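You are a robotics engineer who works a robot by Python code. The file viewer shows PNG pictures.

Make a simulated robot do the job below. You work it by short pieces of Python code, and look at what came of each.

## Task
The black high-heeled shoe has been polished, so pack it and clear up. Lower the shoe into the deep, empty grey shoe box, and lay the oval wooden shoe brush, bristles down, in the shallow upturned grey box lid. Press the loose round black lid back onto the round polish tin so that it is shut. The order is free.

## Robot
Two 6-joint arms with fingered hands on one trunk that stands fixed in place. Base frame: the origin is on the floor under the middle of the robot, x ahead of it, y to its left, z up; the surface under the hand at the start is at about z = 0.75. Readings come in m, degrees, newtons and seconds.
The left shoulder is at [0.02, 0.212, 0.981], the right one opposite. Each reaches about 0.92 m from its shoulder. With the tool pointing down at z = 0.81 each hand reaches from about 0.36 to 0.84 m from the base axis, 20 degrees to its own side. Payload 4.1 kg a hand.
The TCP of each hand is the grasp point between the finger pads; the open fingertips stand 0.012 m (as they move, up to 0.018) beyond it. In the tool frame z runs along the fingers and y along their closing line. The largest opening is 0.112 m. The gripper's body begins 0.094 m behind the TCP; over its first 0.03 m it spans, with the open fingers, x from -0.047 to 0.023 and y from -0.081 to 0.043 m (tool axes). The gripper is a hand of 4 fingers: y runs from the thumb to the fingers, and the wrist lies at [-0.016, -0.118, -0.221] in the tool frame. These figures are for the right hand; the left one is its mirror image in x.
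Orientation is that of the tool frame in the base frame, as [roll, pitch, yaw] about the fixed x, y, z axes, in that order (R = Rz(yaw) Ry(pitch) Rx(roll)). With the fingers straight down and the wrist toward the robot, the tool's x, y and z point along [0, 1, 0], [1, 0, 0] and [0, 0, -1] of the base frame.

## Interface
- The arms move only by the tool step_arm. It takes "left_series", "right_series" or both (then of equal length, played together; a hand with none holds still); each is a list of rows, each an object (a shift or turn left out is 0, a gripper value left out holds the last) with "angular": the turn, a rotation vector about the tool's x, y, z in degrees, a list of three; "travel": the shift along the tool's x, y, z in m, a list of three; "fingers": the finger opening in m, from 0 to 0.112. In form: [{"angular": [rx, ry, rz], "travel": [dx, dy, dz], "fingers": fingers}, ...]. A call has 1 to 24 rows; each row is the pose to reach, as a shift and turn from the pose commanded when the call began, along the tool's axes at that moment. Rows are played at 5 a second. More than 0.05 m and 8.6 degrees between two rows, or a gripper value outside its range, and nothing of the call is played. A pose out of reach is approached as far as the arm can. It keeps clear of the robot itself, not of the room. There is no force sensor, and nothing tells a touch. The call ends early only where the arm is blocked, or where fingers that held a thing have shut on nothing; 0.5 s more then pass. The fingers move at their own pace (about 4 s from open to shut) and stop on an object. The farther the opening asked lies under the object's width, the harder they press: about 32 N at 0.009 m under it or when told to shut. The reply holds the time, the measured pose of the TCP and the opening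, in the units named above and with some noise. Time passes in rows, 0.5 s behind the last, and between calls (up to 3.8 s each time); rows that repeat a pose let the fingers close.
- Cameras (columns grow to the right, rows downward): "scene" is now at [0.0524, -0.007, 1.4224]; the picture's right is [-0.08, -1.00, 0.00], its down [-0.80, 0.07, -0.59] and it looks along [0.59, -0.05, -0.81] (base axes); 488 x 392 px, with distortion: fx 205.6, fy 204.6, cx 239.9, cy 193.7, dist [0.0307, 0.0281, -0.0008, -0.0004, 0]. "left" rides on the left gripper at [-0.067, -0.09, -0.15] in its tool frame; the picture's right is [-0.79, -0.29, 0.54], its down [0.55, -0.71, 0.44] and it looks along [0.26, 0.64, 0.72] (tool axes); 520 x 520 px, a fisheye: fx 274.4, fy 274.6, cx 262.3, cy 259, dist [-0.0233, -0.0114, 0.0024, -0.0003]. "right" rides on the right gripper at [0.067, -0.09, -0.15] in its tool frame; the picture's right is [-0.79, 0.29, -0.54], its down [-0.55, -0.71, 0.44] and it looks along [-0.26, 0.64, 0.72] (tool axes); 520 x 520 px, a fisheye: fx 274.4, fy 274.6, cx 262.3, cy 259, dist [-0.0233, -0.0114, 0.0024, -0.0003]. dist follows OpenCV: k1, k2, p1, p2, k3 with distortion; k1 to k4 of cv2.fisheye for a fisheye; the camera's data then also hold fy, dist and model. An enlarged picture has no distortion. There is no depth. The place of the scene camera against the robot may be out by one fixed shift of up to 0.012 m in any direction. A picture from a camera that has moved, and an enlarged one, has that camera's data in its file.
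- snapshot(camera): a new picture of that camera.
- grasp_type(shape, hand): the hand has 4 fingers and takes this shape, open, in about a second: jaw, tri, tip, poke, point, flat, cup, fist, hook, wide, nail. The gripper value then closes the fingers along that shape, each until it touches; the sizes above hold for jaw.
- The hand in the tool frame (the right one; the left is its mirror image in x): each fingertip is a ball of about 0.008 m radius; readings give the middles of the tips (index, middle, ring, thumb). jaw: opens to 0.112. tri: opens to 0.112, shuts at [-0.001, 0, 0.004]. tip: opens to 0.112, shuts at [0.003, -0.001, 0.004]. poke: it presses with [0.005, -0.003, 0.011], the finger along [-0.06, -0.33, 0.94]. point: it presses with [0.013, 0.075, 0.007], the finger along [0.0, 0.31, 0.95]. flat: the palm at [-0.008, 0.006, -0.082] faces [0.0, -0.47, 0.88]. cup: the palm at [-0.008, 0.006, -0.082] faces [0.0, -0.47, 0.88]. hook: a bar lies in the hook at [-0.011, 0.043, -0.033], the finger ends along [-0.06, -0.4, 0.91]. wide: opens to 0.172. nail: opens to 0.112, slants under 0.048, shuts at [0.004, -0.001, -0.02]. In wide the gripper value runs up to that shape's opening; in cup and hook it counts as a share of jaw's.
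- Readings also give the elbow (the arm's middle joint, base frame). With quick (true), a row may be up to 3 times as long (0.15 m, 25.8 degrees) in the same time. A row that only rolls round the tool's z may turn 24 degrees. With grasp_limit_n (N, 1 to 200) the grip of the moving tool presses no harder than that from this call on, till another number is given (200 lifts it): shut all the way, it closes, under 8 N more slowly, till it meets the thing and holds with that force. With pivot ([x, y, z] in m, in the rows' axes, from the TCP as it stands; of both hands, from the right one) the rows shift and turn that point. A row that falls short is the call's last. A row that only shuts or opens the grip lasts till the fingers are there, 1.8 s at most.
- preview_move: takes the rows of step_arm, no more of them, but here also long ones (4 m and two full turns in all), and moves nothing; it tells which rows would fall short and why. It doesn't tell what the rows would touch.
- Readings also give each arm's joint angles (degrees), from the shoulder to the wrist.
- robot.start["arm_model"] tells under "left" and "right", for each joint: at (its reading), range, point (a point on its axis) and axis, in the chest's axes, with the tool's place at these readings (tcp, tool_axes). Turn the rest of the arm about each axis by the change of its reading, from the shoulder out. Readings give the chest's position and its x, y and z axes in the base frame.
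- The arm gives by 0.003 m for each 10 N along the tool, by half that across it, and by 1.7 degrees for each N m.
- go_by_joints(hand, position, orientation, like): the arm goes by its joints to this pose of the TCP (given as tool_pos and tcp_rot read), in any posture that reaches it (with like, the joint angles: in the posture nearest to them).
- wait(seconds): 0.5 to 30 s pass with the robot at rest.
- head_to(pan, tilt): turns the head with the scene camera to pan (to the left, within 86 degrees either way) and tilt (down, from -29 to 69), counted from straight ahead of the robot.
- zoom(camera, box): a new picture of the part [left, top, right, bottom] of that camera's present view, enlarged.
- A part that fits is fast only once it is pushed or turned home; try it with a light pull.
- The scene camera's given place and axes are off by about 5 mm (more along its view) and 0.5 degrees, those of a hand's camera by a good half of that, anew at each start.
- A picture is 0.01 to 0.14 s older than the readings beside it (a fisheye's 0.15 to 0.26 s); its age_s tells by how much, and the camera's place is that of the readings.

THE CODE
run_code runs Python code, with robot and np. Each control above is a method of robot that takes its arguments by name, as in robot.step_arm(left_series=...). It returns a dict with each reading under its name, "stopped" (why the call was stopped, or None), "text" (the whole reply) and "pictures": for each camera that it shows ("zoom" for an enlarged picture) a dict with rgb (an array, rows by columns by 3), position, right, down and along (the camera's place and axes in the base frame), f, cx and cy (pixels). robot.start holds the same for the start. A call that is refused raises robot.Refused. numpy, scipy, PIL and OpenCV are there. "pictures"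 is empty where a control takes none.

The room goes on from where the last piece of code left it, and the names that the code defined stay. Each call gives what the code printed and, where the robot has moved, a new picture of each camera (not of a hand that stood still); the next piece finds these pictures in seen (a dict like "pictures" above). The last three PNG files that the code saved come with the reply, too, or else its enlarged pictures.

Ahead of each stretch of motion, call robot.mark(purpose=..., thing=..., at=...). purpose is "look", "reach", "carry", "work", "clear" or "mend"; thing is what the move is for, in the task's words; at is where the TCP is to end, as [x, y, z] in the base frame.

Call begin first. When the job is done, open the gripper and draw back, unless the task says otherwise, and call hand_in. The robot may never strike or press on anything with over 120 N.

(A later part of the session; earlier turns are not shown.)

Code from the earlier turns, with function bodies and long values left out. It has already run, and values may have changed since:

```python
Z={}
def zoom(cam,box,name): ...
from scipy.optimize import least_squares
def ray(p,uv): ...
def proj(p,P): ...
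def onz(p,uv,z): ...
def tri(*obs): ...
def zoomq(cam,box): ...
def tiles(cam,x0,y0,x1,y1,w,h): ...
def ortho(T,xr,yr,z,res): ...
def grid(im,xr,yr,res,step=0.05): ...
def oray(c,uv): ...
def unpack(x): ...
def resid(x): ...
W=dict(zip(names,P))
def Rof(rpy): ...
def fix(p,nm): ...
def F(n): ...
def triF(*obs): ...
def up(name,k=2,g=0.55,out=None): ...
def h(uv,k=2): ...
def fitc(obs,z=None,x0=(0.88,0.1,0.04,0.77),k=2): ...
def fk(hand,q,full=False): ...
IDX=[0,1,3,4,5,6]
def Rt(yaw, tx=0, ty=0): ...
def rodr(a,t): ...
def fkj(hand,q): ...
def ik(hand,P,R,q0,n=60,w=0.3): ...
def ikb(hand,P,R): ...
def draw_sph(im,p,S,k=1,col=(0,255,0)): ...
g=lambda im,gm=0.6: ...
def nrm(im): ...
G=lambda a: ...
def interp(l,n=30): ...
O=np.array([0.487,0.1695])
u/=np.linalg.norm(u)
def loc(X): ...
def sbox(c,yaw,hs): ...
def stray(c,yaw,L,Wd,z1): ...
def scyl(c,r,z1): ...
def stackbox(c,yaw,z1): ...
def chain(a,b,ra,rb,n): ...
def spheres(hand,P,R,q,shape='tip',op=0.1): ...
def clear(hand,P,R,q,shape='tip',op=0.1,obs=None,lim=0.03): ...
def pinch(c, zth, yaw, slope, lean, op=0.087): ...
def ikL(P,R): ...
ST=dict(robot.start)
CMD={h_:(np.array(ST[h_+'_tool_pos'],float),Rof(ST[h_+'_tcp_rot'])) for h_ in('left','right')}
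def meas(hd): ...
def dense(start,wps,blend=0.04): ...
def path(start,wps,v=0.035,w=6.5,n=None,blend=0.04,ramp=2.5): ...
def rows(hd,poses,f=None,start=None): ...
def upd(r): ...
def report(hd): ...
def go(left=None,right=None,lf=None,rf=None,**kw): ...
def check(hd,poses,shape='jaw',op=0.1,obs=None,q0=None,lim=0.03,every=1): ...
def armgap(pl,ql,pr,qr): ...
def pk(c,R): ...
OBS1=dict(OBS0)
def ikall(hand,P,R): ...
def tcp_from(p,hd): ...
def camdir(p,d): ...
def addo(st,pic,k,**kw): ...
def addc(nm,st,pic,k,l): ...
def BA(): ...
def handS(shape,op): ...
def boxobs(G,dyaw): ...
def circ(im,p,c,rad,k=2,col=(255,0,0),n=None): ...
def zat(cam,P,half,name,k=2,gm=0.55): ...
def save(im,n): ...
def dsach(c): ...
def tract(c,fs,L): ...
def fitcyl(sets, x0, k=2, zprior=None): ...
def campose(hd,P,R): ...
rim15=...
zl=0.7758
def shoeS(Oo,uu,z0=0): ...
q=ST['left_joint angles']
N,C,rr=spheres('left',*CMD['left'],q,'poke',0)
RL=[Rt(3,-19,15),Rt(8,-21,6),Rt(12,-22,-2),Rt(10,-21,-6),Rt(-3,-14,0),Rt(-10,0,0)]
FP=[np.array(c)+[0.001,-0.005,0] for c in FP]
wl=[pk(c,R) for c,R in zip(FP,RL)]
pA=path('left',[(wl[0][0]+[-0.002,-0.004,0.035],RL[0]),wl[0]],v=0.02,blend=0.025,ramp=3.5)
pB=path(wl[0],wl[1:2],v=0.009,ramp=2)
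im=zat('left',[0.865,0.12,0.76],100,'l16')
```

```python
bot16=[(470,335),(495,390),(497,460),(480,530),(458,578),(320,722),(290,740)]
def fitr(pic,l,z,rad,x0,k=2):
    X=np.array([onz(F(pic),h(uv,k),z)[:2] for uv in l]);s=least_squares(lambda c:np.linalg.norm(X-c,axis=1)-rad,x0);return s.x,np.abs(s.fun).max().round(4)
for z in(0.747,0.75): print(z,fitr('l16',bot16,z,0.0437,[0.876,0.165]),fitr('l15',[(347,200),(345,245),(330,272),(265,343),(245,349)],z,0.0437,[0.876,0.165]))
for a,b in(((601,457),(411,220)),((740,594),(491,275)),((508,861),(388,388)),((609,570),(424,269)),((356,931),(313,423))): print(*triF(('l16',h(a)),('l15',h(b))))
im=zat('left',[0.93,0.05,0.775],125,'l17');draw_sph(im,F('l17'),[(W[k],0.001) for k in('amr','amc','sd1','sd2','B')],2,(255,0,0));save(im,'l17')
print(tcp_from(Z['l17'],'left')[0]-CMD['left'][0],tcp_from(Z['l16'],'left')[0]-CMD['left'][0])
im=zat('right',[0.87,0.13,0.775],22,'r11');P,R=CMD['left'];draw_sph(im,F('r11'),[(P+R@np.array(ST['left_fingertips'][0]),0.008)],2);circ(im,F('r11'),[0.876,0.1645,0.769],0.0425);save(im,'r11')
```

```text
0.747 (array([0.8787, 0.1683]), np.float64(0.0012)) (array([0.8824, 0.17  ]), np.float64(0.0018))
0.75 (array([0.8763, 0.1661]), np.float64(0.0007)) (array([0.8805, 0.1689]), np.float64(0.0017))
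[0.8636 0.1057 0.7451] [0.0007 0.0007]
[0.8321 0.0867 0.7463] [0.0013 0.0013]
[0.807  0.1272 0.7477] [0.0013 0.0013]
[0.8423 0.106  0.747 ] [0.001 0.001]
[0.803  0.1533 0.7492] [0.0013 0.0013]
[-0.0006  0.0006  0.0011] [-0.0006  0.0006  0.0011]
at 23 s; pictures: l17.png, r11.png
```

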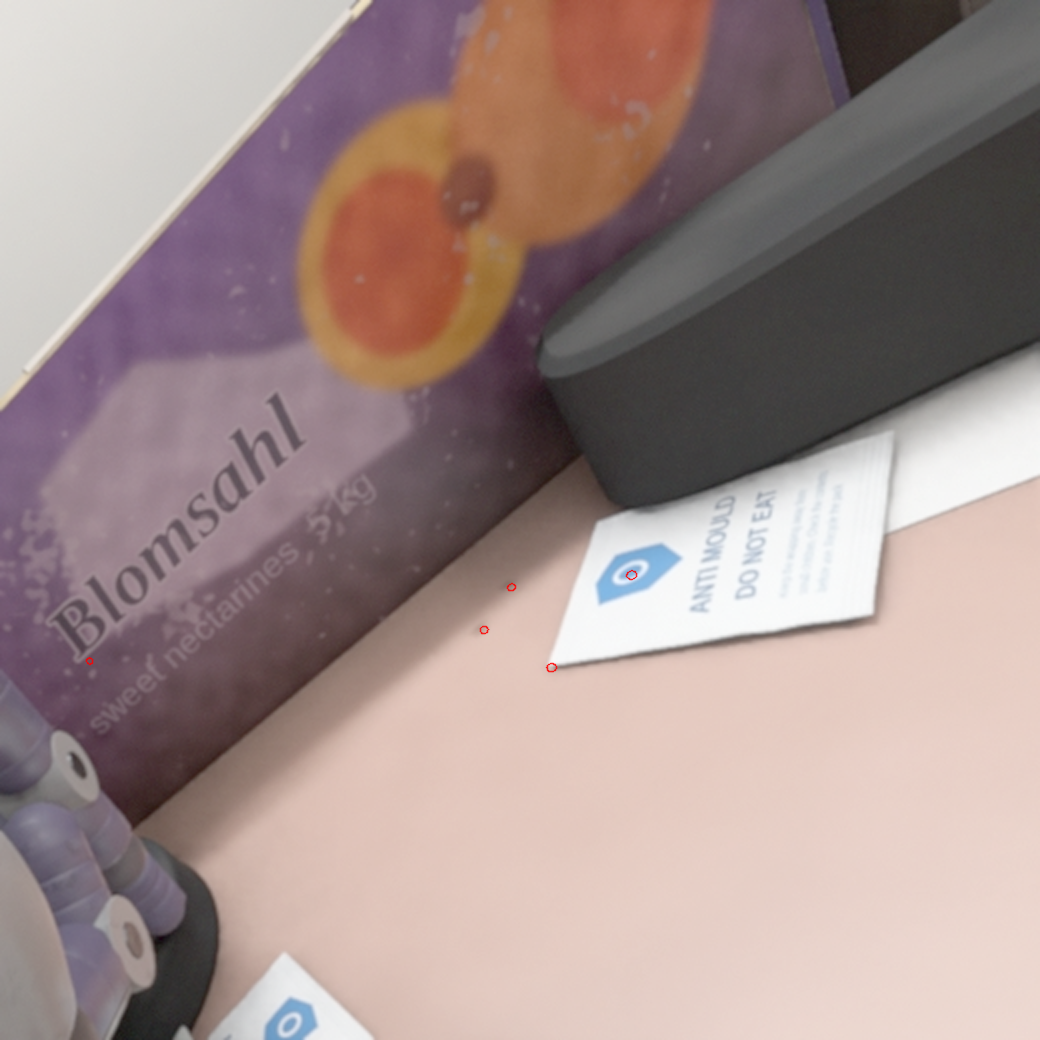

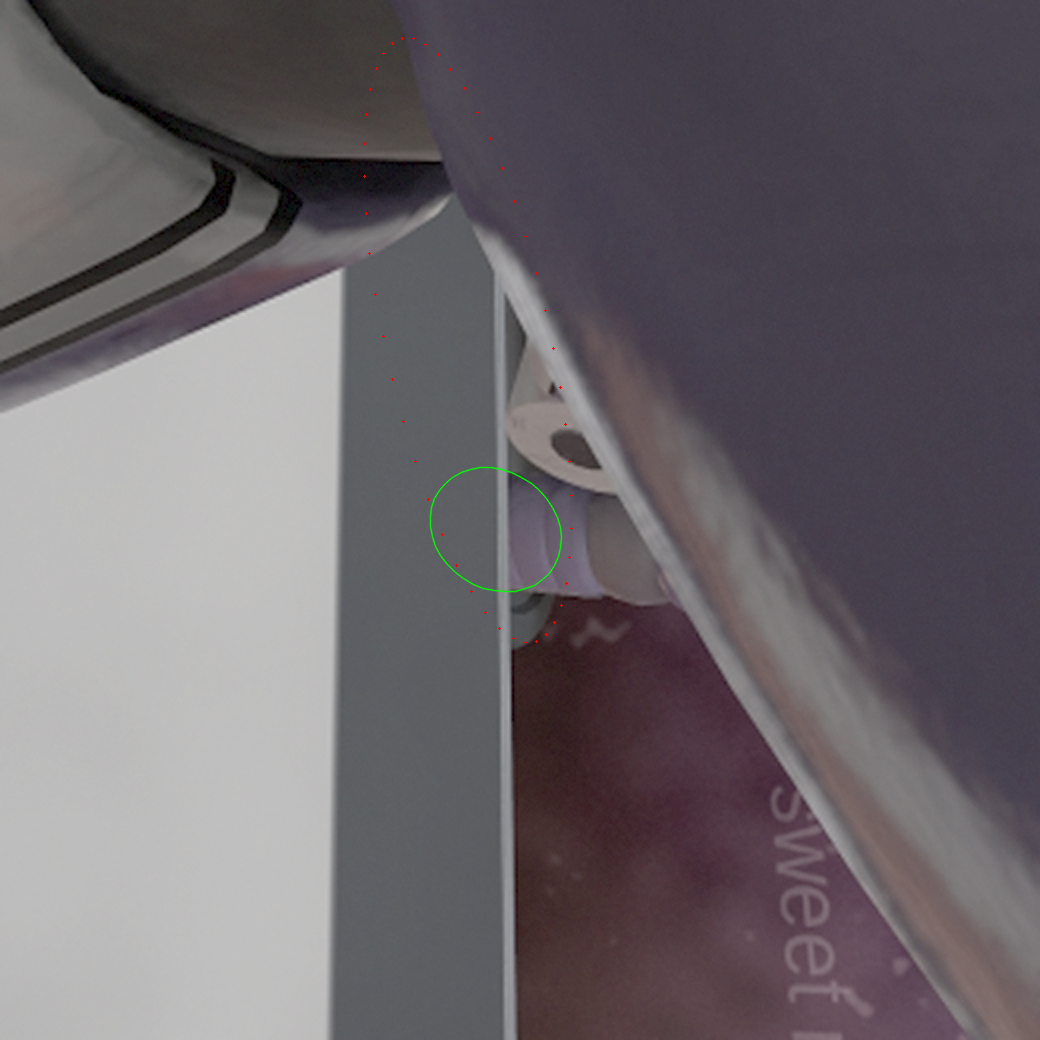

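```python
zl=0.7723
FP=[np.array([c[0],c[1],zl]) for c in FP];FP[0]+=[0.001,0.001,0]
wl=[pk(c,R) for c,R in zip(FP,RL)]
pA=path('left',[(wl[0][0]+[0,0,0.006],RL[0],0.004),wl[0]],v=0.011,ramp=2)
pB=path(wl[0],wl[1:2],v=0.009,ramp=2)
robot.mark(purpose='mend',thing='round black lid',at=wl[1][0].tolist())
r=go(left=pA+pB);print(ST['left_fingertips'][0],fkj('left',ST['left_joint angles'])[0]-CMD['left'][0])
im=zat('left',[0.865,0.12,0.76],100,'l18');circ(im,F('l18'),[0.891,0.134,0.7675],0.0377);circ(im,F('l18'),[0.891,0.134,0.7485],0.0435);save(im,'l18');print(tcp_from(Z['l18'],'left')[0]-CMD['left'][0])
```

```text
left pos [0.8634 0.1266 0.7787] err mm [-1.5 -0.   2.4] deg [-0.   0.  -0.2] w 0.0003 q [-8.0, 85.9, 0.0, 36.2, -95.6, 28.7, 83.0]
t 26.2 stopped None
[-0.006, 0.0004, 0.005] [-0.0006 -0.001   0.0018]
[-0.001  -0.0001  0.004 ]
at 26 s; pictures: scene, l18.png
```

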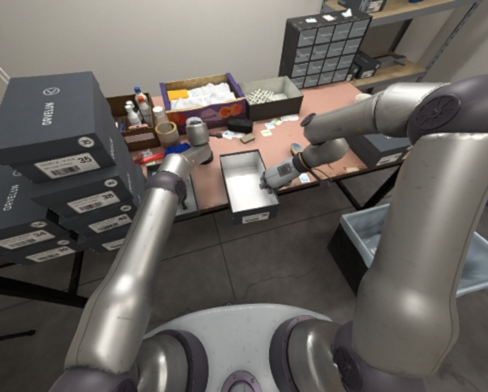

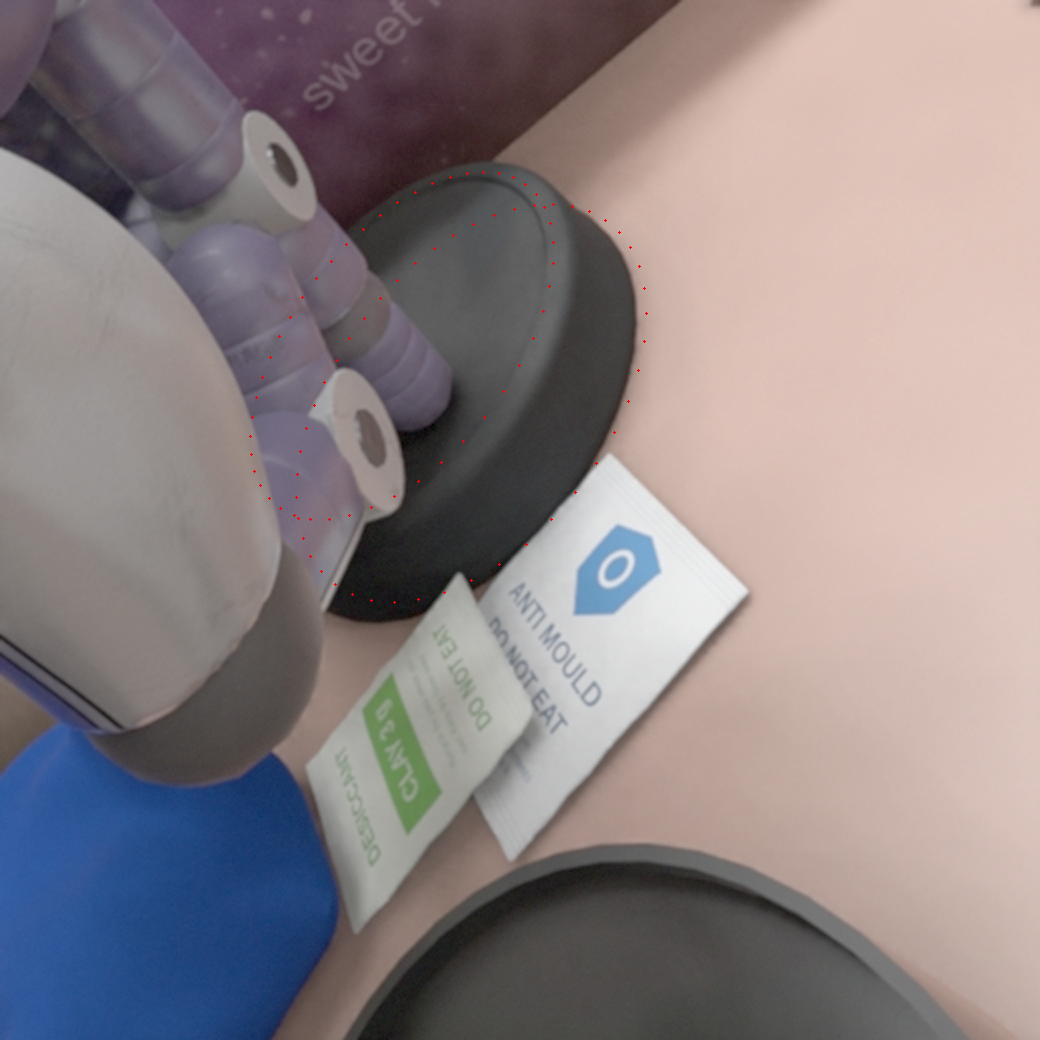

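```python
zl=0.7729;off=np.array([0.022,0.013])
LP=[(0.899,0.112),(0.898,0.085),(0.885,0.067),(0.848,0.037),(0.770,0.002)]
RL=[Rt(12,-27,1),Rt(13,-27,-3),Rt(10,-23,-5),Rt(-3,-15,0),Rt(-10,0,0)]
wl=[pk((*(np.array(c)-off),zl),R) for c,R in zip(LP,RL)]
pB=path('left',wl,v=0.010,blend=0.012,ramp=2.5)
qs=check('left',pB,'poke',0,OBS1,None,0.03)
txt=robot.preview_move(left_series=rows('left',pB))['text'];print(txt)
mn=min(min([a[1] for a in clear('left',*p,q,'poke',0,OBS1).values()]+[30]) for p,q in zip(pB,qs));print(mn)
if txt.startswith('every row is in reach') and mn>=8 and min(q[3] for q in qs)>33:
    robot.mark(purpose='work',thing='round black lid',at=wl[-1][0].tolist())
    r=go(left=pB);print(ST['left_fingertips'][0],fkj('left',ST['left_joint angles'])[0]-CMD['left'][0])
    im=zat('left',[0.775,0.01,0.76],100,'l19');circ(im,F('l19'),[0.77,0.002,0.7675],0.0377);circ(im,F('l19'),[0.77,0.002,0.7485],0.0435);save(im,'l19');print(tcp_from(Z['l19'],'left')[0]-CMD['left'][0])
    save(zat('scene',[0.78,0.05,0.76],32,'s14'),'s14')
```

```text
0 [0.866 0.125 0.776] [ -8.  87.  35. -96.  29.  84.]  {'cloth': ('f2', 14), 'tin': ('thumb', 28)}
1 [0.868 0.12  0.776] [  -8.   87.   36. -101.   29.   90.]  {'cloth': ('f2', 17), 'tin': ('thumb', 27)}
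2 [0.872 0.111 0.776] [  -8.   88.   36. -107.   29.   97.]  {'cloth': ('f2', 23), 'tin': ('thumb', 27)}
3 [0.874 0.101 0.776] [  -8.   88.   35. -110.   29.  102.]  {'shoe': ('fore', 28), 'tin': ('thumb', 28)}
4 [0.875 0.091 0.776] [  -8.   89.   35. -111.   28.  104.]  {'box': ('hub', 26), 'shoe': ('fore', 27), 'tin': ('thumb', 29)}
5 [0.874 0.082 0.776] [  -8.   89.   35. -111.   28.  105.]  {'box': ('hub', 22), 'shoe': ('fore', 30)}
6 [0.87  0.072 0.776] [  -9.   88.   38. -112.   26.  107.]  {'box': ('hub', 22)}
7 [0.865 0.064 0.776] [  -9.   86.   41. -111.   25.  107.]  {'box': ('hub', 25)}
8 [0.858 0.057 0.776] [  -9.   84.   44. -110.   23.  105.]  {'box': ('hub', 27)}
9 [0.851 0.051 0.776] [ -10.   83.   46. -108.   22.  102.]  {'box': ('hub', 28), 'tin': ('f2', 30)}
10 [0.843 0.044 0.776] [ -10.   81.   48. -105.   21.   98.]  {'box': ('hub', 28), 'tin': ('f2', 28)}
11 [0.836 0.038 0.776] [ -11.   80.   50. -101.   20.   92.]  {'box': ('hub', 28), 'tin': ('f2', 27)}
12 [0.828 0.032 0.776] [-12.  79.  51. -95.  20.  86.]  {'box': ('hub', 29), 'tin': ('f2', 26)}
13 [0.82  0.027 0.776] [-13.  78.  52. -90.  20.  81.]  {'tin': ('f2', 25)}
14 [0.811 0.023 0.776] [-13.  78.  54. -86.  20.  77.]  {'tin': ('f2', 25)}
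15 [0.802 0.019 0.776] [-14.  77.  55. -81.  21.  72.]  {'tin': ('f2', 25)}
16 [0.793 0.015 0.776] [-15.  76.  56. -76.  21.  67.]  {'tin': ('f2', 25)}
17 [0.784 0.01  0.776] [-16.  75.  56. -70.  22.  62.]  {'tin': ('f2', 26)}
18 [0.775 0.006 0.776] [-17.  75.  56. -65.  23.  57.]  {'box': ('thumb', 30), 'tin': ('f2', 28)}
19 [0.766 0.002 0.776] [-18.  75.  56. -60.  25.  52.]  {'box': ('thumb', 23), 'tin': ('f2', 30)}
20 [ 0.757 -0.002  0.776] [-19.  74.  55. -55.  26.  48.]  {'box': ('thumb', 16)}
21 [ 0.752 -0.004  0.776] [-19.  74.  55. -52.  27.  45.]  {'box': ('thumb', 11)}
22 [ 0.75  -0.005  0.776] [-19.  74.  55. -51.  28.  44.]  {'box': ('thumb', 10)}
every row is in reach
left fingertips at the last pose, as now bent (base frame): [[0.749, -0.011, 0.773], [0.736, 0.009, 0.812], [0.734, 0.026, 0.822], [0.745, -0.011, 0.822]]
10
left pos [ 0.7518 -0.0046  0.7805] err mm [1.7 0.6 4.4] deg [-0.3 -0.2  0. ] w 0.0003 q [-19.4, 74.0, 0.0, 54.8, -50.6, 27.6, 43.7]
t 31.3 stopped None
[-0.0055, 0.0, 0.0026] [ 0.0014 -0.0005  0.0035]
[0.001  0.001  0.0044]
at 31 s; pictures: scene, left, l19.png, s14.png
```

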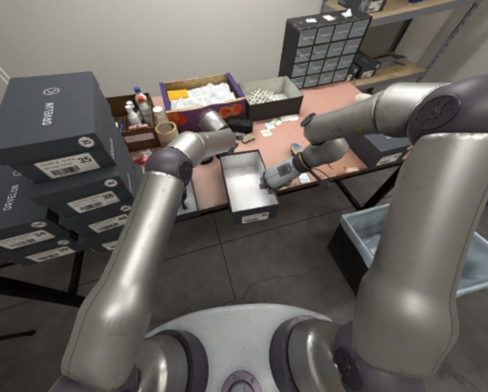

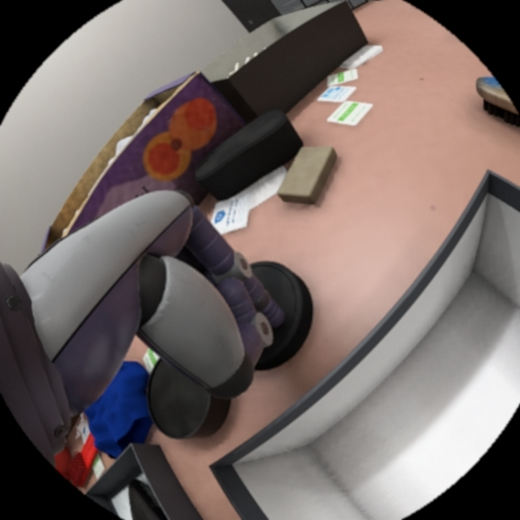

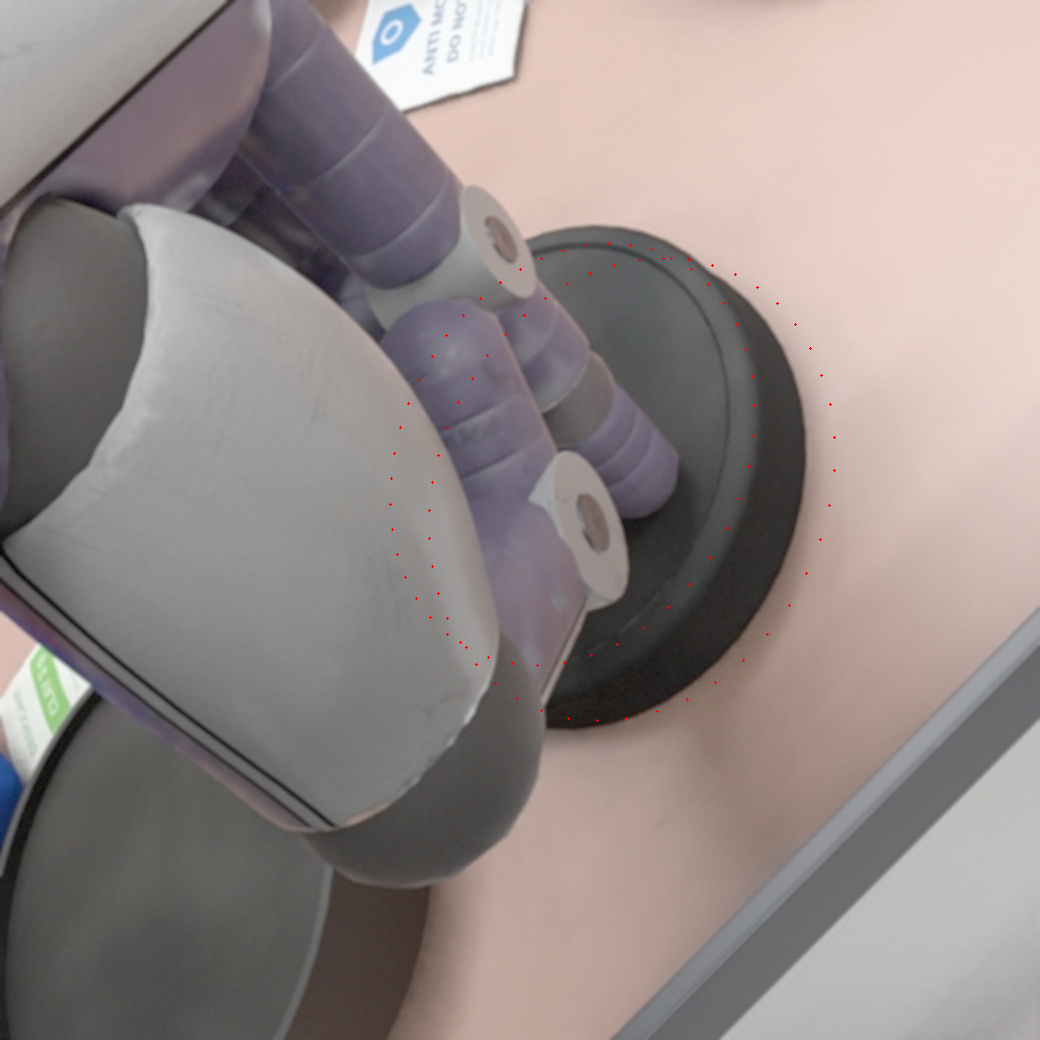

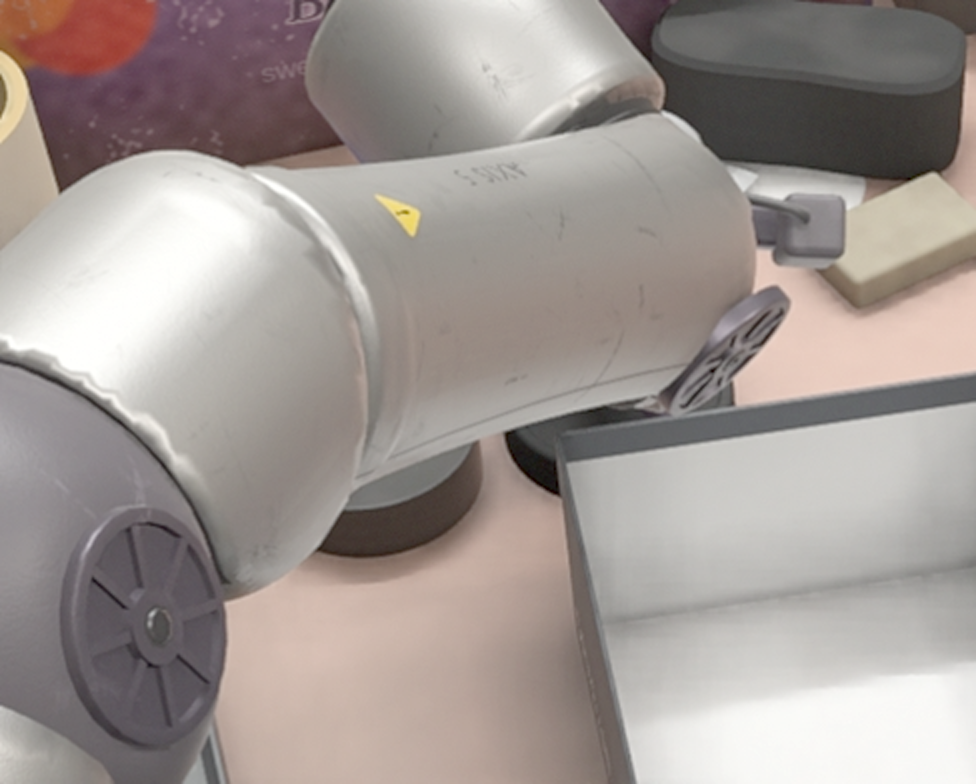

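```python
ring19=[(535,252),(600,244),(660,268),(710,325),(728,400),(718,480),(685,555),(635,615),(580,652)]
bot19=[(760,320),(795,385),(805,460),(790,545),(750,620),(690,685),(620,722),(560,728)]
print(fitr('l19',ring19,0.769,0.0377,[0.77,0]),fitr('l19',bot19,0.75,0.0437,[0.77,0]),fitc([('l19',bot19)],z=0.75,x0=(0.77,0,0.04,0.77)))
lc=(fitr('l19',ring19,0.769,0.0377,[0.77,0])[0]+fitr('l19',bot19,0.75,0.0437,[0.77,0])[0])/2
Rg=Rt(-8,-1)
robot.mark(purpose='reach',thing='round black lid',at=[*lc,0.765])
P0=CMD['left'][0]
p=path('left',[(P0+[0,0,0.016],CMD['left'][1],0.007),(np.array([*lc,0.812]),Rg)],v=0.012,ramp=2)
_=check('left',p,'tri',0.112,OBS1,None,0.03,every=9)
r=go(left=p)
upd(robot.grasp_type(shape='tri',hand='left'));print(ST['left_fingertips'],ST['left_gripper_width']);report('left');print(fkj('left',ST['left_joint angles'])[0]-CMD['left'][0])
im=zat('left',[0.765,0.04,0.76],115,'l20');circ(im,F('l20'),[*lc,0.769],0.0377);circ(im,F('l20'),[*lc,0.75],0.0437);circ(im,F('l20'),[0.751,0.099,0.7745],0.0413);save(im,'l20');print(tcp_from(Z['l20'],'left')[0]-CMD['left'][0])
```

```text
(array([0.772 , 0.0053]), np.float64(0.0005)) (array([0.7718, 0.0067]), np.float64(0.0004)) (array([0.7722, 0.0069, 0.0441, 0.77  ]), np.float64(0.0002881415918913055))
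0 [ 0.75  -0.005  0.779] [-19.  74.  55. -51.  28.  44.]  {'box': ('thumb', 1)}
5 [0.772 0.006 0.812] [-20.  77.  40. -40.  37.  32.]  {'box': ('thumb', 24)}
left pos [0.7711 0.0064 0.8121] err mm [-0.8  0.4  0.1] deg [ 0.   0.2 -0.2] w 0.0003 q [-19.9, 77.1, 0.0, 39.7, -39.9, 36.9, 32.0]
t 32.8 stopped None
[[-0.0117, 0.0617, 0.0029], [0.0108, 0.0599, 0.005], [0.0268, -0.0206, -0.0458], [0.0001, -0.0607, 0.0033]] 0.1074
left pos [0.7716 0.0066 0.8119] err mm [-0.3  0.6 -0.1] deg [ 0.   0.2 -0.2] w 0.1074 q [-20.0, 77.4, 0.0, 39.2, -39.7, 37.1, 31.7]
[-0.0005 -0.0006 -0.0014]
[ 0.0005  0.0013 -0.0007]
at 34 s; pictures: scene, left, l20.png
```

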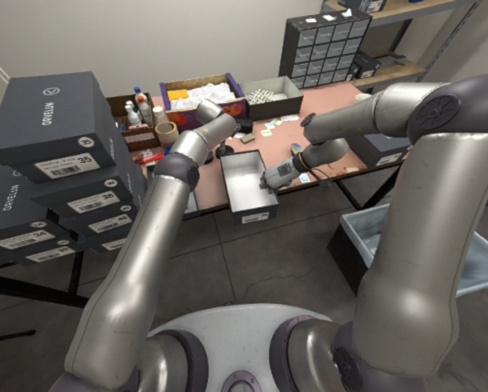

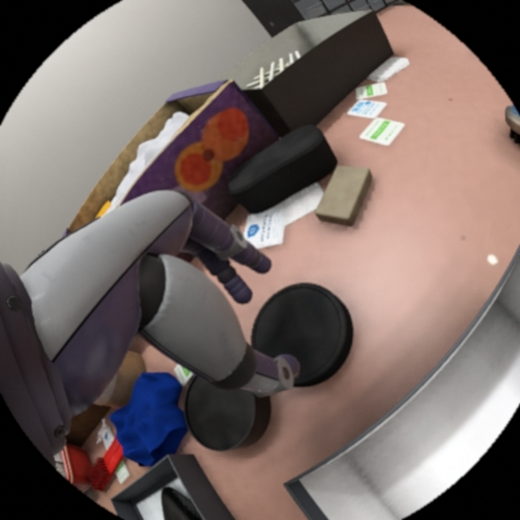

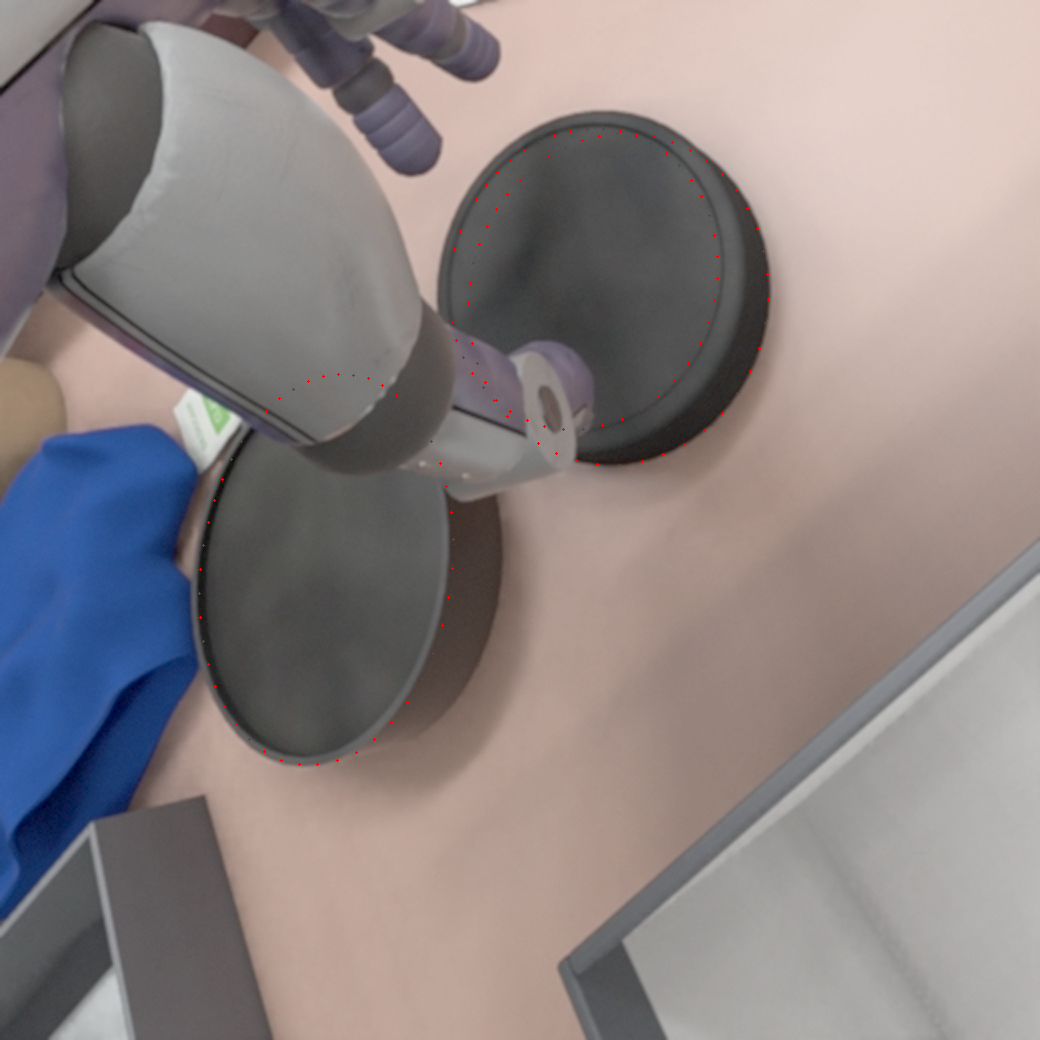

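```python
Pg=np.array([lc[0],lc[1]-0.0005,0.7655])
p=path('left',[(Pg,Rg)],v=0.012,ramp=2)
r=go(left=p+[p[-1]],lf=[0.102]*len(p)+[0.07],grasp_limit_n=14)
print(ST['left_fingertips'],fkj('left',ST['left_joint angles'])[0]-CMD['left'][0])
im=zat('left',[*lc,0.762],85,'l21');circ(im,F('l21'),[*lc,0.769],0.0377);circ(im,F('l21'),[*lc,0.75],0.0437);save(im,'l21');print(tcp_from(Z['l21'],'left')[0]-CMD['left'][0])
```

```text
left pos [0.7705 0.0071 0.7668] err mm [-1.4  1.6  1.3] deg [ 0.   0.2 -0.2] w 0.0844 q [-18.3, 79.4, 0.0, 43.8, -45.6, 31.3, 37.9]
t 36.6 stopped None
[[-0.0113, 0.0505, 0.0053], [0.0112, 0.0494, 0.004], [0.0271, -0.0236, -0.0568], [0.0, -0.0489, 0.004]] [-0.0012  0.0011  0.0006]
[-0.0005  0.001   0.0029]
at 37 s; pictures: scene, left, l21.png
```

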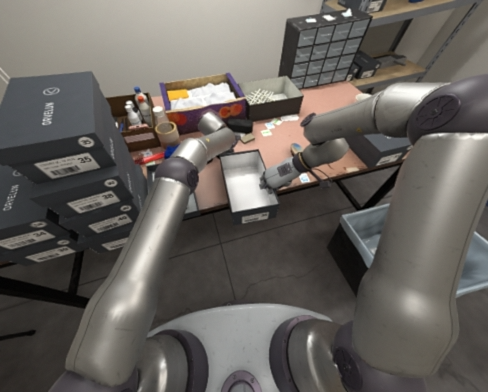

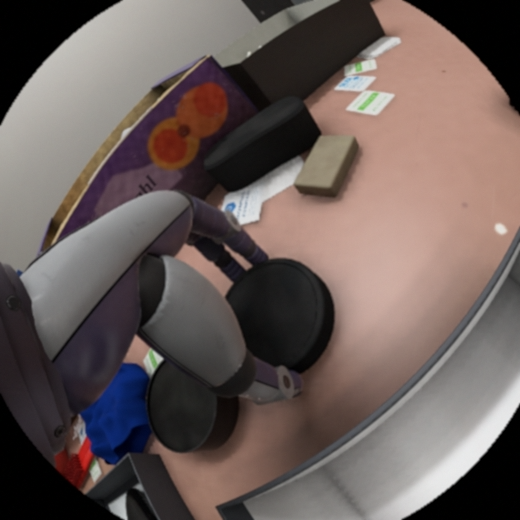

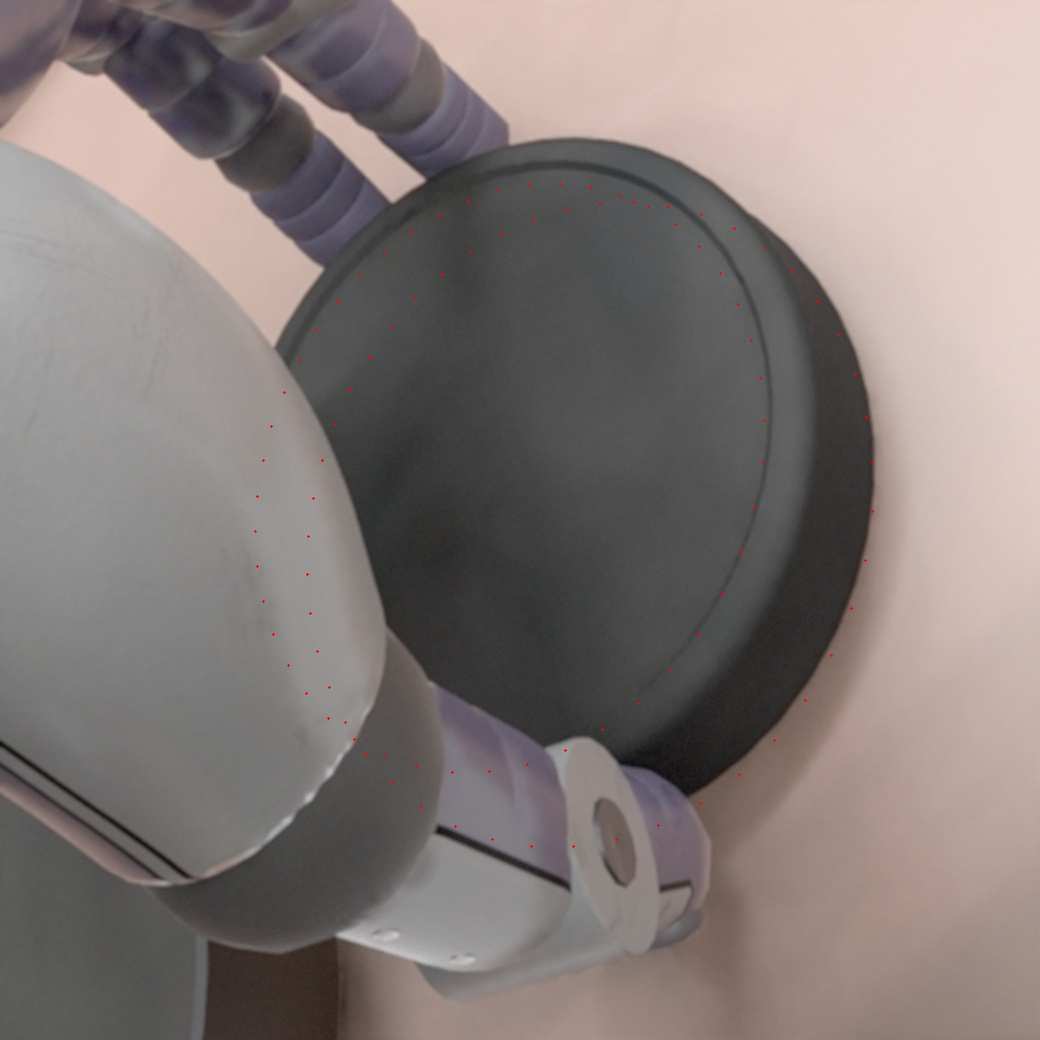

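```python
ring21=[(297,352),(345,278),(420,205),(490,172),(565,163),(640,180),(705,228),(752,305),(771,400),(762,490),(732,580),(690,648),(650,688)]
bot21=[(800,265),(848,335),(874,440),(865,550),(830,650),(780,720),(710,782)]
c,n_,e=fitcyl([('l21',ring21,0.0377,0),('l21',bot21,0.0437,-0.019)],[0.772,0.006,0.769]);print(c,n_,e)
print(fitr('l21',ring21,0.769,0.0377,lc),fitr('l21',bot21,0.75,0.0437,lc))
Pt,Rt_=tcp_from(Z['l21'],'left');print('lid in hand',c-Pt)
rim20=[(243,435),(210,510),(195,600),(207,680),(250,745),(305,766),(365,742),(415,680),(443,600),(450,530)]
print('tin rel',fitr('l20',rim20,0.7745,0.0413,[0.75,0.1]),fitcyl([('l20',rim20,0.0412,0)],[0.75,0.1,0.774]))
Ph=np.array([0.7505,0.0995,0.8025])
robot.mark(purpose='carry',thing='round black lid',at=[Ph[0],Ph[1],0.774])
p=path('left',[(Pg+[0,0.002,0.04],Rg,0.014),(Ph,Rg)],v=0.014,ramp=2.5)
_=check('left',p,'tri',0.085,OBS1,None,0.03,every=3)
r=go(left=p);print(ST['left_fingertips'],fkj('left',ST['left_joint angles'])[0]-CMD['left'][0])
im=zat('left',[0.752,0.1,0.787],95,'l22');save(im,'l22');print(tcp_from(Z['l22'],'left')[0]-CMD['left'][0])
save(zat('scene',[0.752,0.1,0.785],20,'s15'),'s15')
```

```text
[0.7733 0.0043 0.7687] [-2.7  0.9] 0.0008
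(array([0.7736, 0.0037]), np.float64(0.0013)) (array([0.7731, 0.0047]), np.float64(0.0001))
lid in hand [ 0.0019 -0.0022  0.0003]
tin rel (array([0.7513, 0.1002]), np.float64(0.0008)) (array([0.7503, 0.0963, 0.7787]), array([2.3, 0.1]), np.float64(0.0004))
0 [0.772 0.006 0.768] [-18.  80.  43. -45.  32.  38.]  {'box': ('thumb', 30)}
3 [0.771 0.011 0.802] [-19.  76.  43. -42.  34.  35.]  {}
6 [0.762 0.05  0.804] [-16.  69.  57. -50.  27.  41.]  {'tin': ('thumb', 21)}
9 [0.753 0.089 0.803] [-12.  64.  67. -56.  22.  45.]  {'tin': ('thumb', 16)}
11 [0.75  0.1   0.802] [-11.  63.  69. -57.  21.  46.]  {'tin': ('thumb', 17)}
left pos [0.7486 0.1015 0.8025] err mm [-1.9  2.   0. ] deg [ 0.   0.1 -0.2] w 0.0844 q [-11.3, 63.3, 0.0, 68.9, -57.2, 21.3, 45.9]
t 39.5 stopped None
[[-0.0113, 0.0505, 0.0053], [0.0112, 0.0494, 0.004], [0.0264, -0.0254, -0.0617], [0.0, -0.0489, 0.004]] [-0.0011  0.0005 -0.0009]
[-0.0013  0.0021  0.0025]
at 39 s; pictures: scene, left, l22.png, s15.png
```

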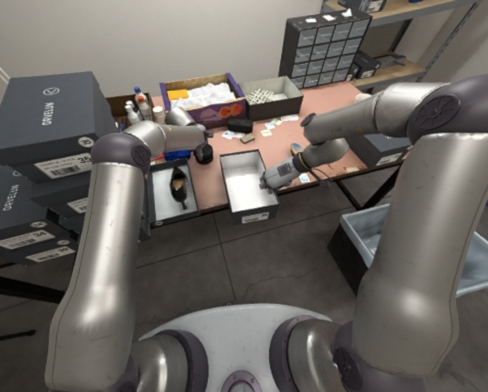

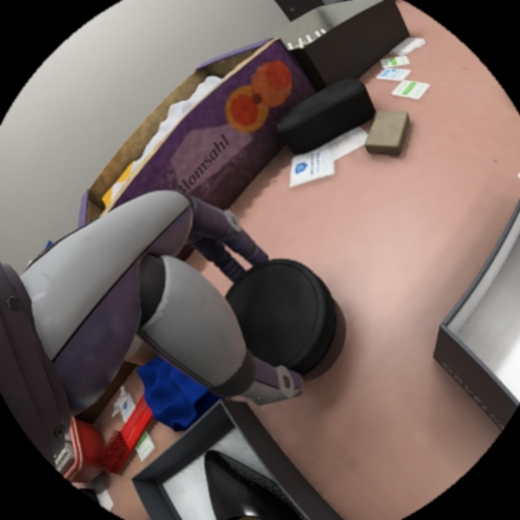

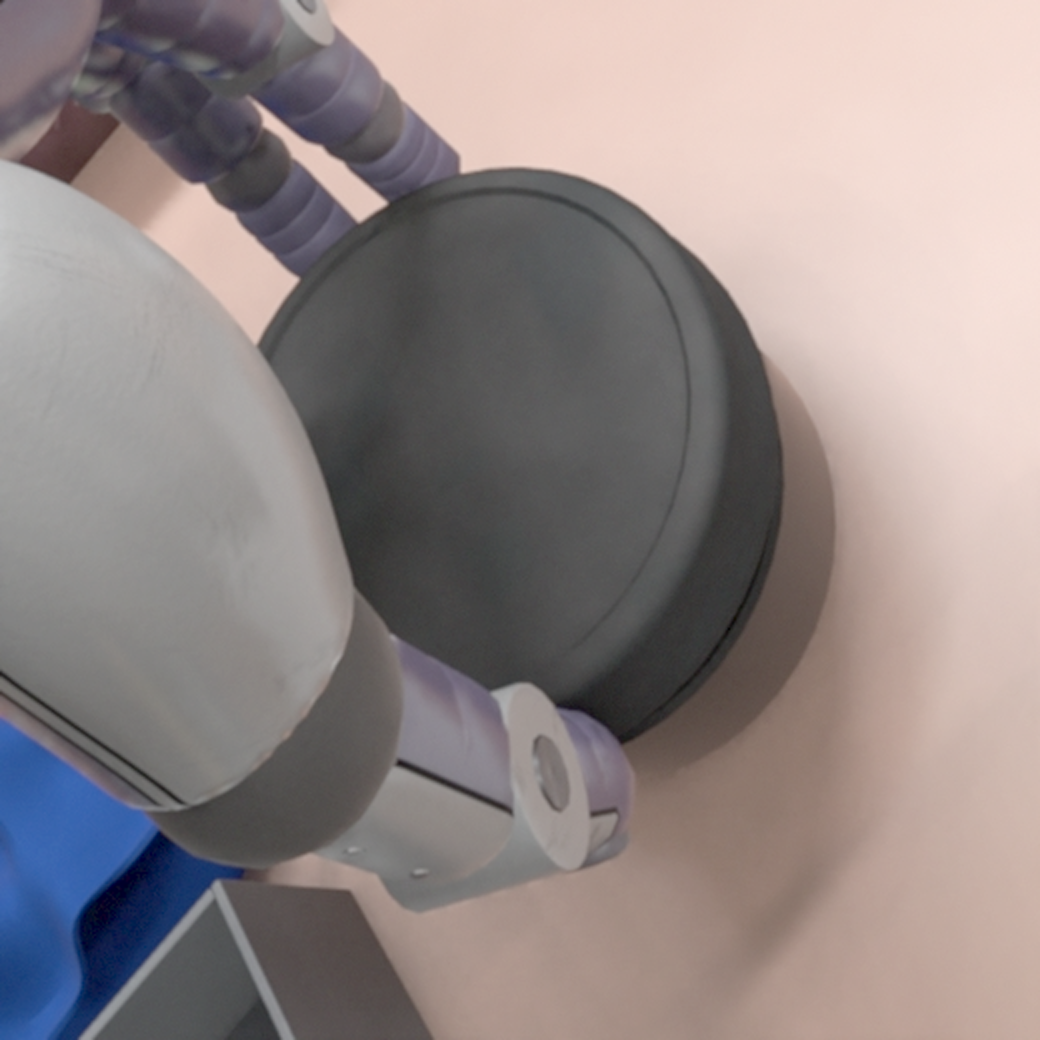

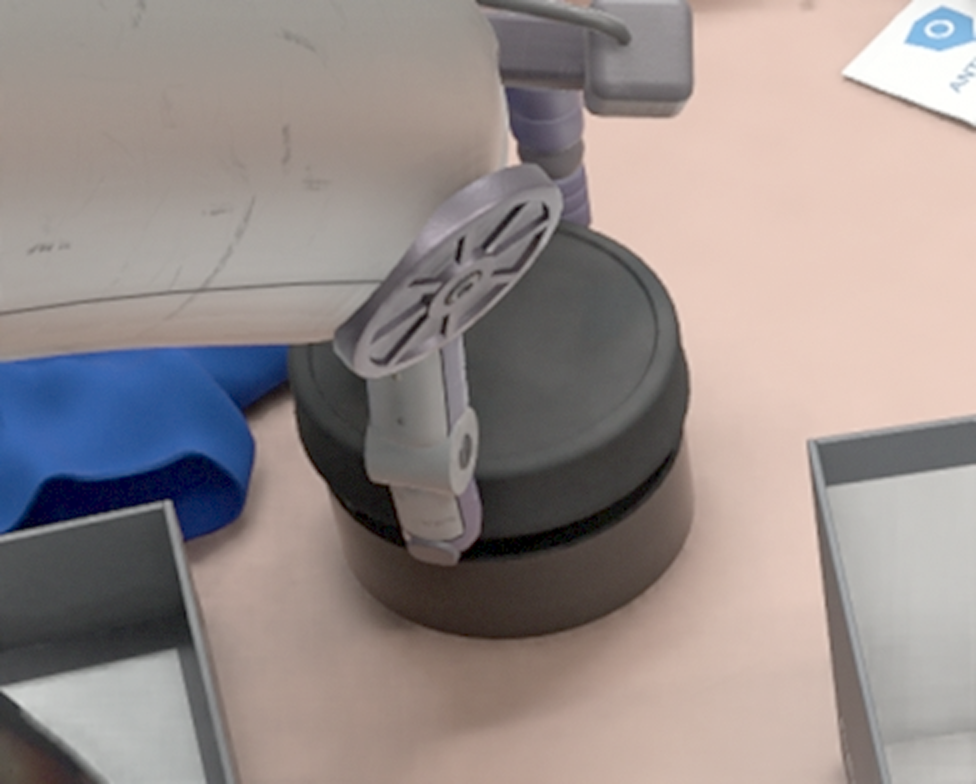

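```python
from scipy.ndimage import map_coordinates,gaussian_filter
from scipy.interpolate import splprep,splev
def refine(pic,l,mode='edge',rng=2.5,n=30,k=2):
    im=gaussian_filter(Z[pic]['rgb'].astype(float).mean(2),0.8);L=np.array([h(uv,k) for uv in l])
    tck,_=splprep(L.T,s=0,k=min(3,len(L)-1));t=np.linspace(0,1,n);X=np.array(splev(t,tck)).T;T=np.array(splev(t,tck,der=1)).T;T/=np.linalg.norm(T,axis=1)[:,None];out=[]
    s_=np.arange(-rng,rng+.01,0.1)
    for x,tt in zip(X,T):
        nn=np.array([-tt[1],tt[0]]);pr=np.mean([map_coordinates(im,(x+a*tt+s_[:,None]*nn).T[::-1],order=3) for a in(-3,-1.5,0,1.5,3)],0)
        i=np.abs(np.gradient(pr)).argmax() if mode=='edge' else pr.argmin()
        if 1<i<len(s_)-2: out.append((x+s_[i]*nn+.5)*k-.5)
    return out
ring20=refine('l20',[(451,315),(453,255),(490,183),(545,138),(605,124),(665,143),(705,190),(723,260),(712,335),(675,390),(620,422)],'dark')
bot20=refine('l20',[(735,185),(762,240),(770,295),(755,365),(715,425),(660,457),(595,464)])
print('l20 ring',fitc([('l20',ring20)],z=0.769,x0=(0.77,0,0.04,0.77)),'bot',fitc([('l20',bot20)],z=0.75,x0=(0.77,0,0.04,0.77)))
RR_=0.038
print('l20',fitcyl([('l20',ring20,RR_,0),('l20',bot20,0.0437,-0.019)],[0.772,0.006,0.769]))
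print('l19',fitcyl([('l19',refine('l19',ring19,'dark'),RR_,0),('l19',refine('l19',bot19),0.0437,-0.019)],[0.772,0.006,0.769]))
print('l21',fitcyl([('l21',refine('l21',ring21,'dark'),RR_,0),('l21',refine('l21',bot21),0.0437,-0.019)],[0.772,0.006,0.769]))
ring22=refine('l22',[(275,352),(315,290),(380,226),(445,197),(510,189),(575,206),(630,246),(672,315),(690,400),(681,480),(655,555),(615,615),(580,648)],'dark')
bot22=refine('l22',[(700,262),(735,305),(760,355),(778,420),(780,490),(765,555),(735,625),(690,682),(635,730)])
tb22=refine('l22',[(790,385),(820,440),(835,520),(822,610),(785,682),(735,735),(690,762)])
print('l22 lid',fitcyl([('l22',ring22,RR_,0),('l22',bot22,0.0437,-0.019)],[0.752,0.1,0.805]))
print('l22 tin',[(z,fitr('l22',tb22,z,0.0408,[0.75,0.1])) for z in(0.75,0.752)],fitc([('l22',tb22)],z=0.75,x0=(0.75,0.1,0.04,0.77)))
rS=refine('s15',[(565,232),(610,255),(645,295),(657,340),(645,375)],'dark')+refine('s15',[(308,350),(312,372),(322,392)],'dark',n=8)
bS=refine('s15',[(297,425),(307,455),(325,482)],n=8)+refine('s15',[(350,503),(375,520),(395,528)],n=8)+refine('s15',[(485,540),(540,533),(600,512),(650,477),(675,445)])+refine('s15',[(684,425),(690,395),(688,370)],n=6)
tS=refine('s15',[(347,565),(385,605),(440,630),(505,638),(580,624),(645,588),(685,540),(694,505)])
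tR=refine('s15',[(475,561),(540,553),(600,531),(650,496),(672,465)])
print('s15 lid',fitcyl([('s15',rS,RR_,0),('s15',bS,0.0437,-0.019)],[0.752,0.1,0.805],zprior=0.8055))
print('s15 tin',fitc([('s15',tS)],z=0.75,x0=(0.75,0.1,0.04,0.77)),fitr('s15',tR,0.7745,0.0412,[0.75,0.1]))
print('s15 lid bottom',fitc([('s15',bS)],z=0.7865,x0=(0.75,0.1,0.04,0.77)))
```

```text
l20 ring (array([0.772 , 0.0055, 0.0384, 0.77  ]), np.float64(0.00016711076472174236)) bot (array([0.7726, 0.0059, 0.0445, 0.77  ]), np.float64(8.779875310300361e-05))
l20 (array([0.7714, 0.0051, 0.7703]), array([-0.1, -0.4]), np.float64(0.0003))
l19 (array([0.7707, 0.0056, 0.7718]), array([ 1. , -1.7]), np.float64(0.0004))
l21 (array([0.7728, 0.0044, 0.7703]), array([-0.7,  0.2]), np.float64(0.0003))
l22 lid (array([0.7494, 0.0991, 0.808 ]), array([-0.7, -0.9]), np.float64(0.0009))
l22 tin [(0.75, (array([0.75  , 0.1005]), np.float64(0.0004))), (0.752, (array([0.7494, 0.1003]), np.float64(0.0003)))] (array([0.7512, 0.1015, 0.0422, 0.77  ]), np.float64(5.632932941856961e-05))
s15 lid (array([0.7456, 0.0977, 0.8094]), array([ 0.6, -0.7]), np.float64(0.0012))
s15 tin (array([0.7519, 0.0984, 0.0412, 0.77  ]), np.float64(8.047652547271689e-05)) (array([0.7529, 0.098 ]), np.float64(0.0009))
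s15 lid bottom (array([0.7504, 0.0984, 0.0443, 0.77  ]), np.float64(0.0008209185001866737))
at 39 s; pictures: none, as the robot has not moved
```

```python
Pc=Ph+[0.0007,0.0005,0]
robot.mark(purpose='work',thing='round black lid',at=[Pc[0],Pc[1],0.771])
p=path('left',[(np.array([Pc[0],Pc[1],0.796]),Rg,0.002),(np.array([Pc[0],Pc[1],0.784]),Rg)],v=0.004,ramp=1.5)
r=go(left=p);print(ST['left_fingertips'],fkj('left',ST['left_joint angles'])[0]-CMD['left'][0])
def lidview(n):
    Z['l'+n]=zoomq('left',[190,225,380,415]);im=up('l'+n,2,0.55);save(im,'l'+n);print('cam tcp err',tcp_from(Z['l'+n],'left')[0]-CMD['left'][0])
    Z['s'+n]=zoomq('scene',[183,135,223,175]);save(up('s'+n,2,0.55),'s'+n)
lidview('23')
```

```text
left pos [0.7496 0.1003 0.7894] err mm [-1.6  0.3  5.4] deg [-0.1  0.2 -0.2] w 0.0843 q [-10.7, 64.4, 0.0, 69.1, -59.7, 20.2, 48.3]
t 41.1 stopped None
[[-0.0114, 0.0499, 0.0055], [0.0112, 0.0494, 0.004], [0.0264, -0.0254, -0.0617], [0.0008, -0.0489, 0.0047]] [-0.0008 -0.0007  0.0052]
cam tcp err [-0.0011  0.0013  0.0054]
at 41 s; pictures: scene, left, l23.png, s23.png
```

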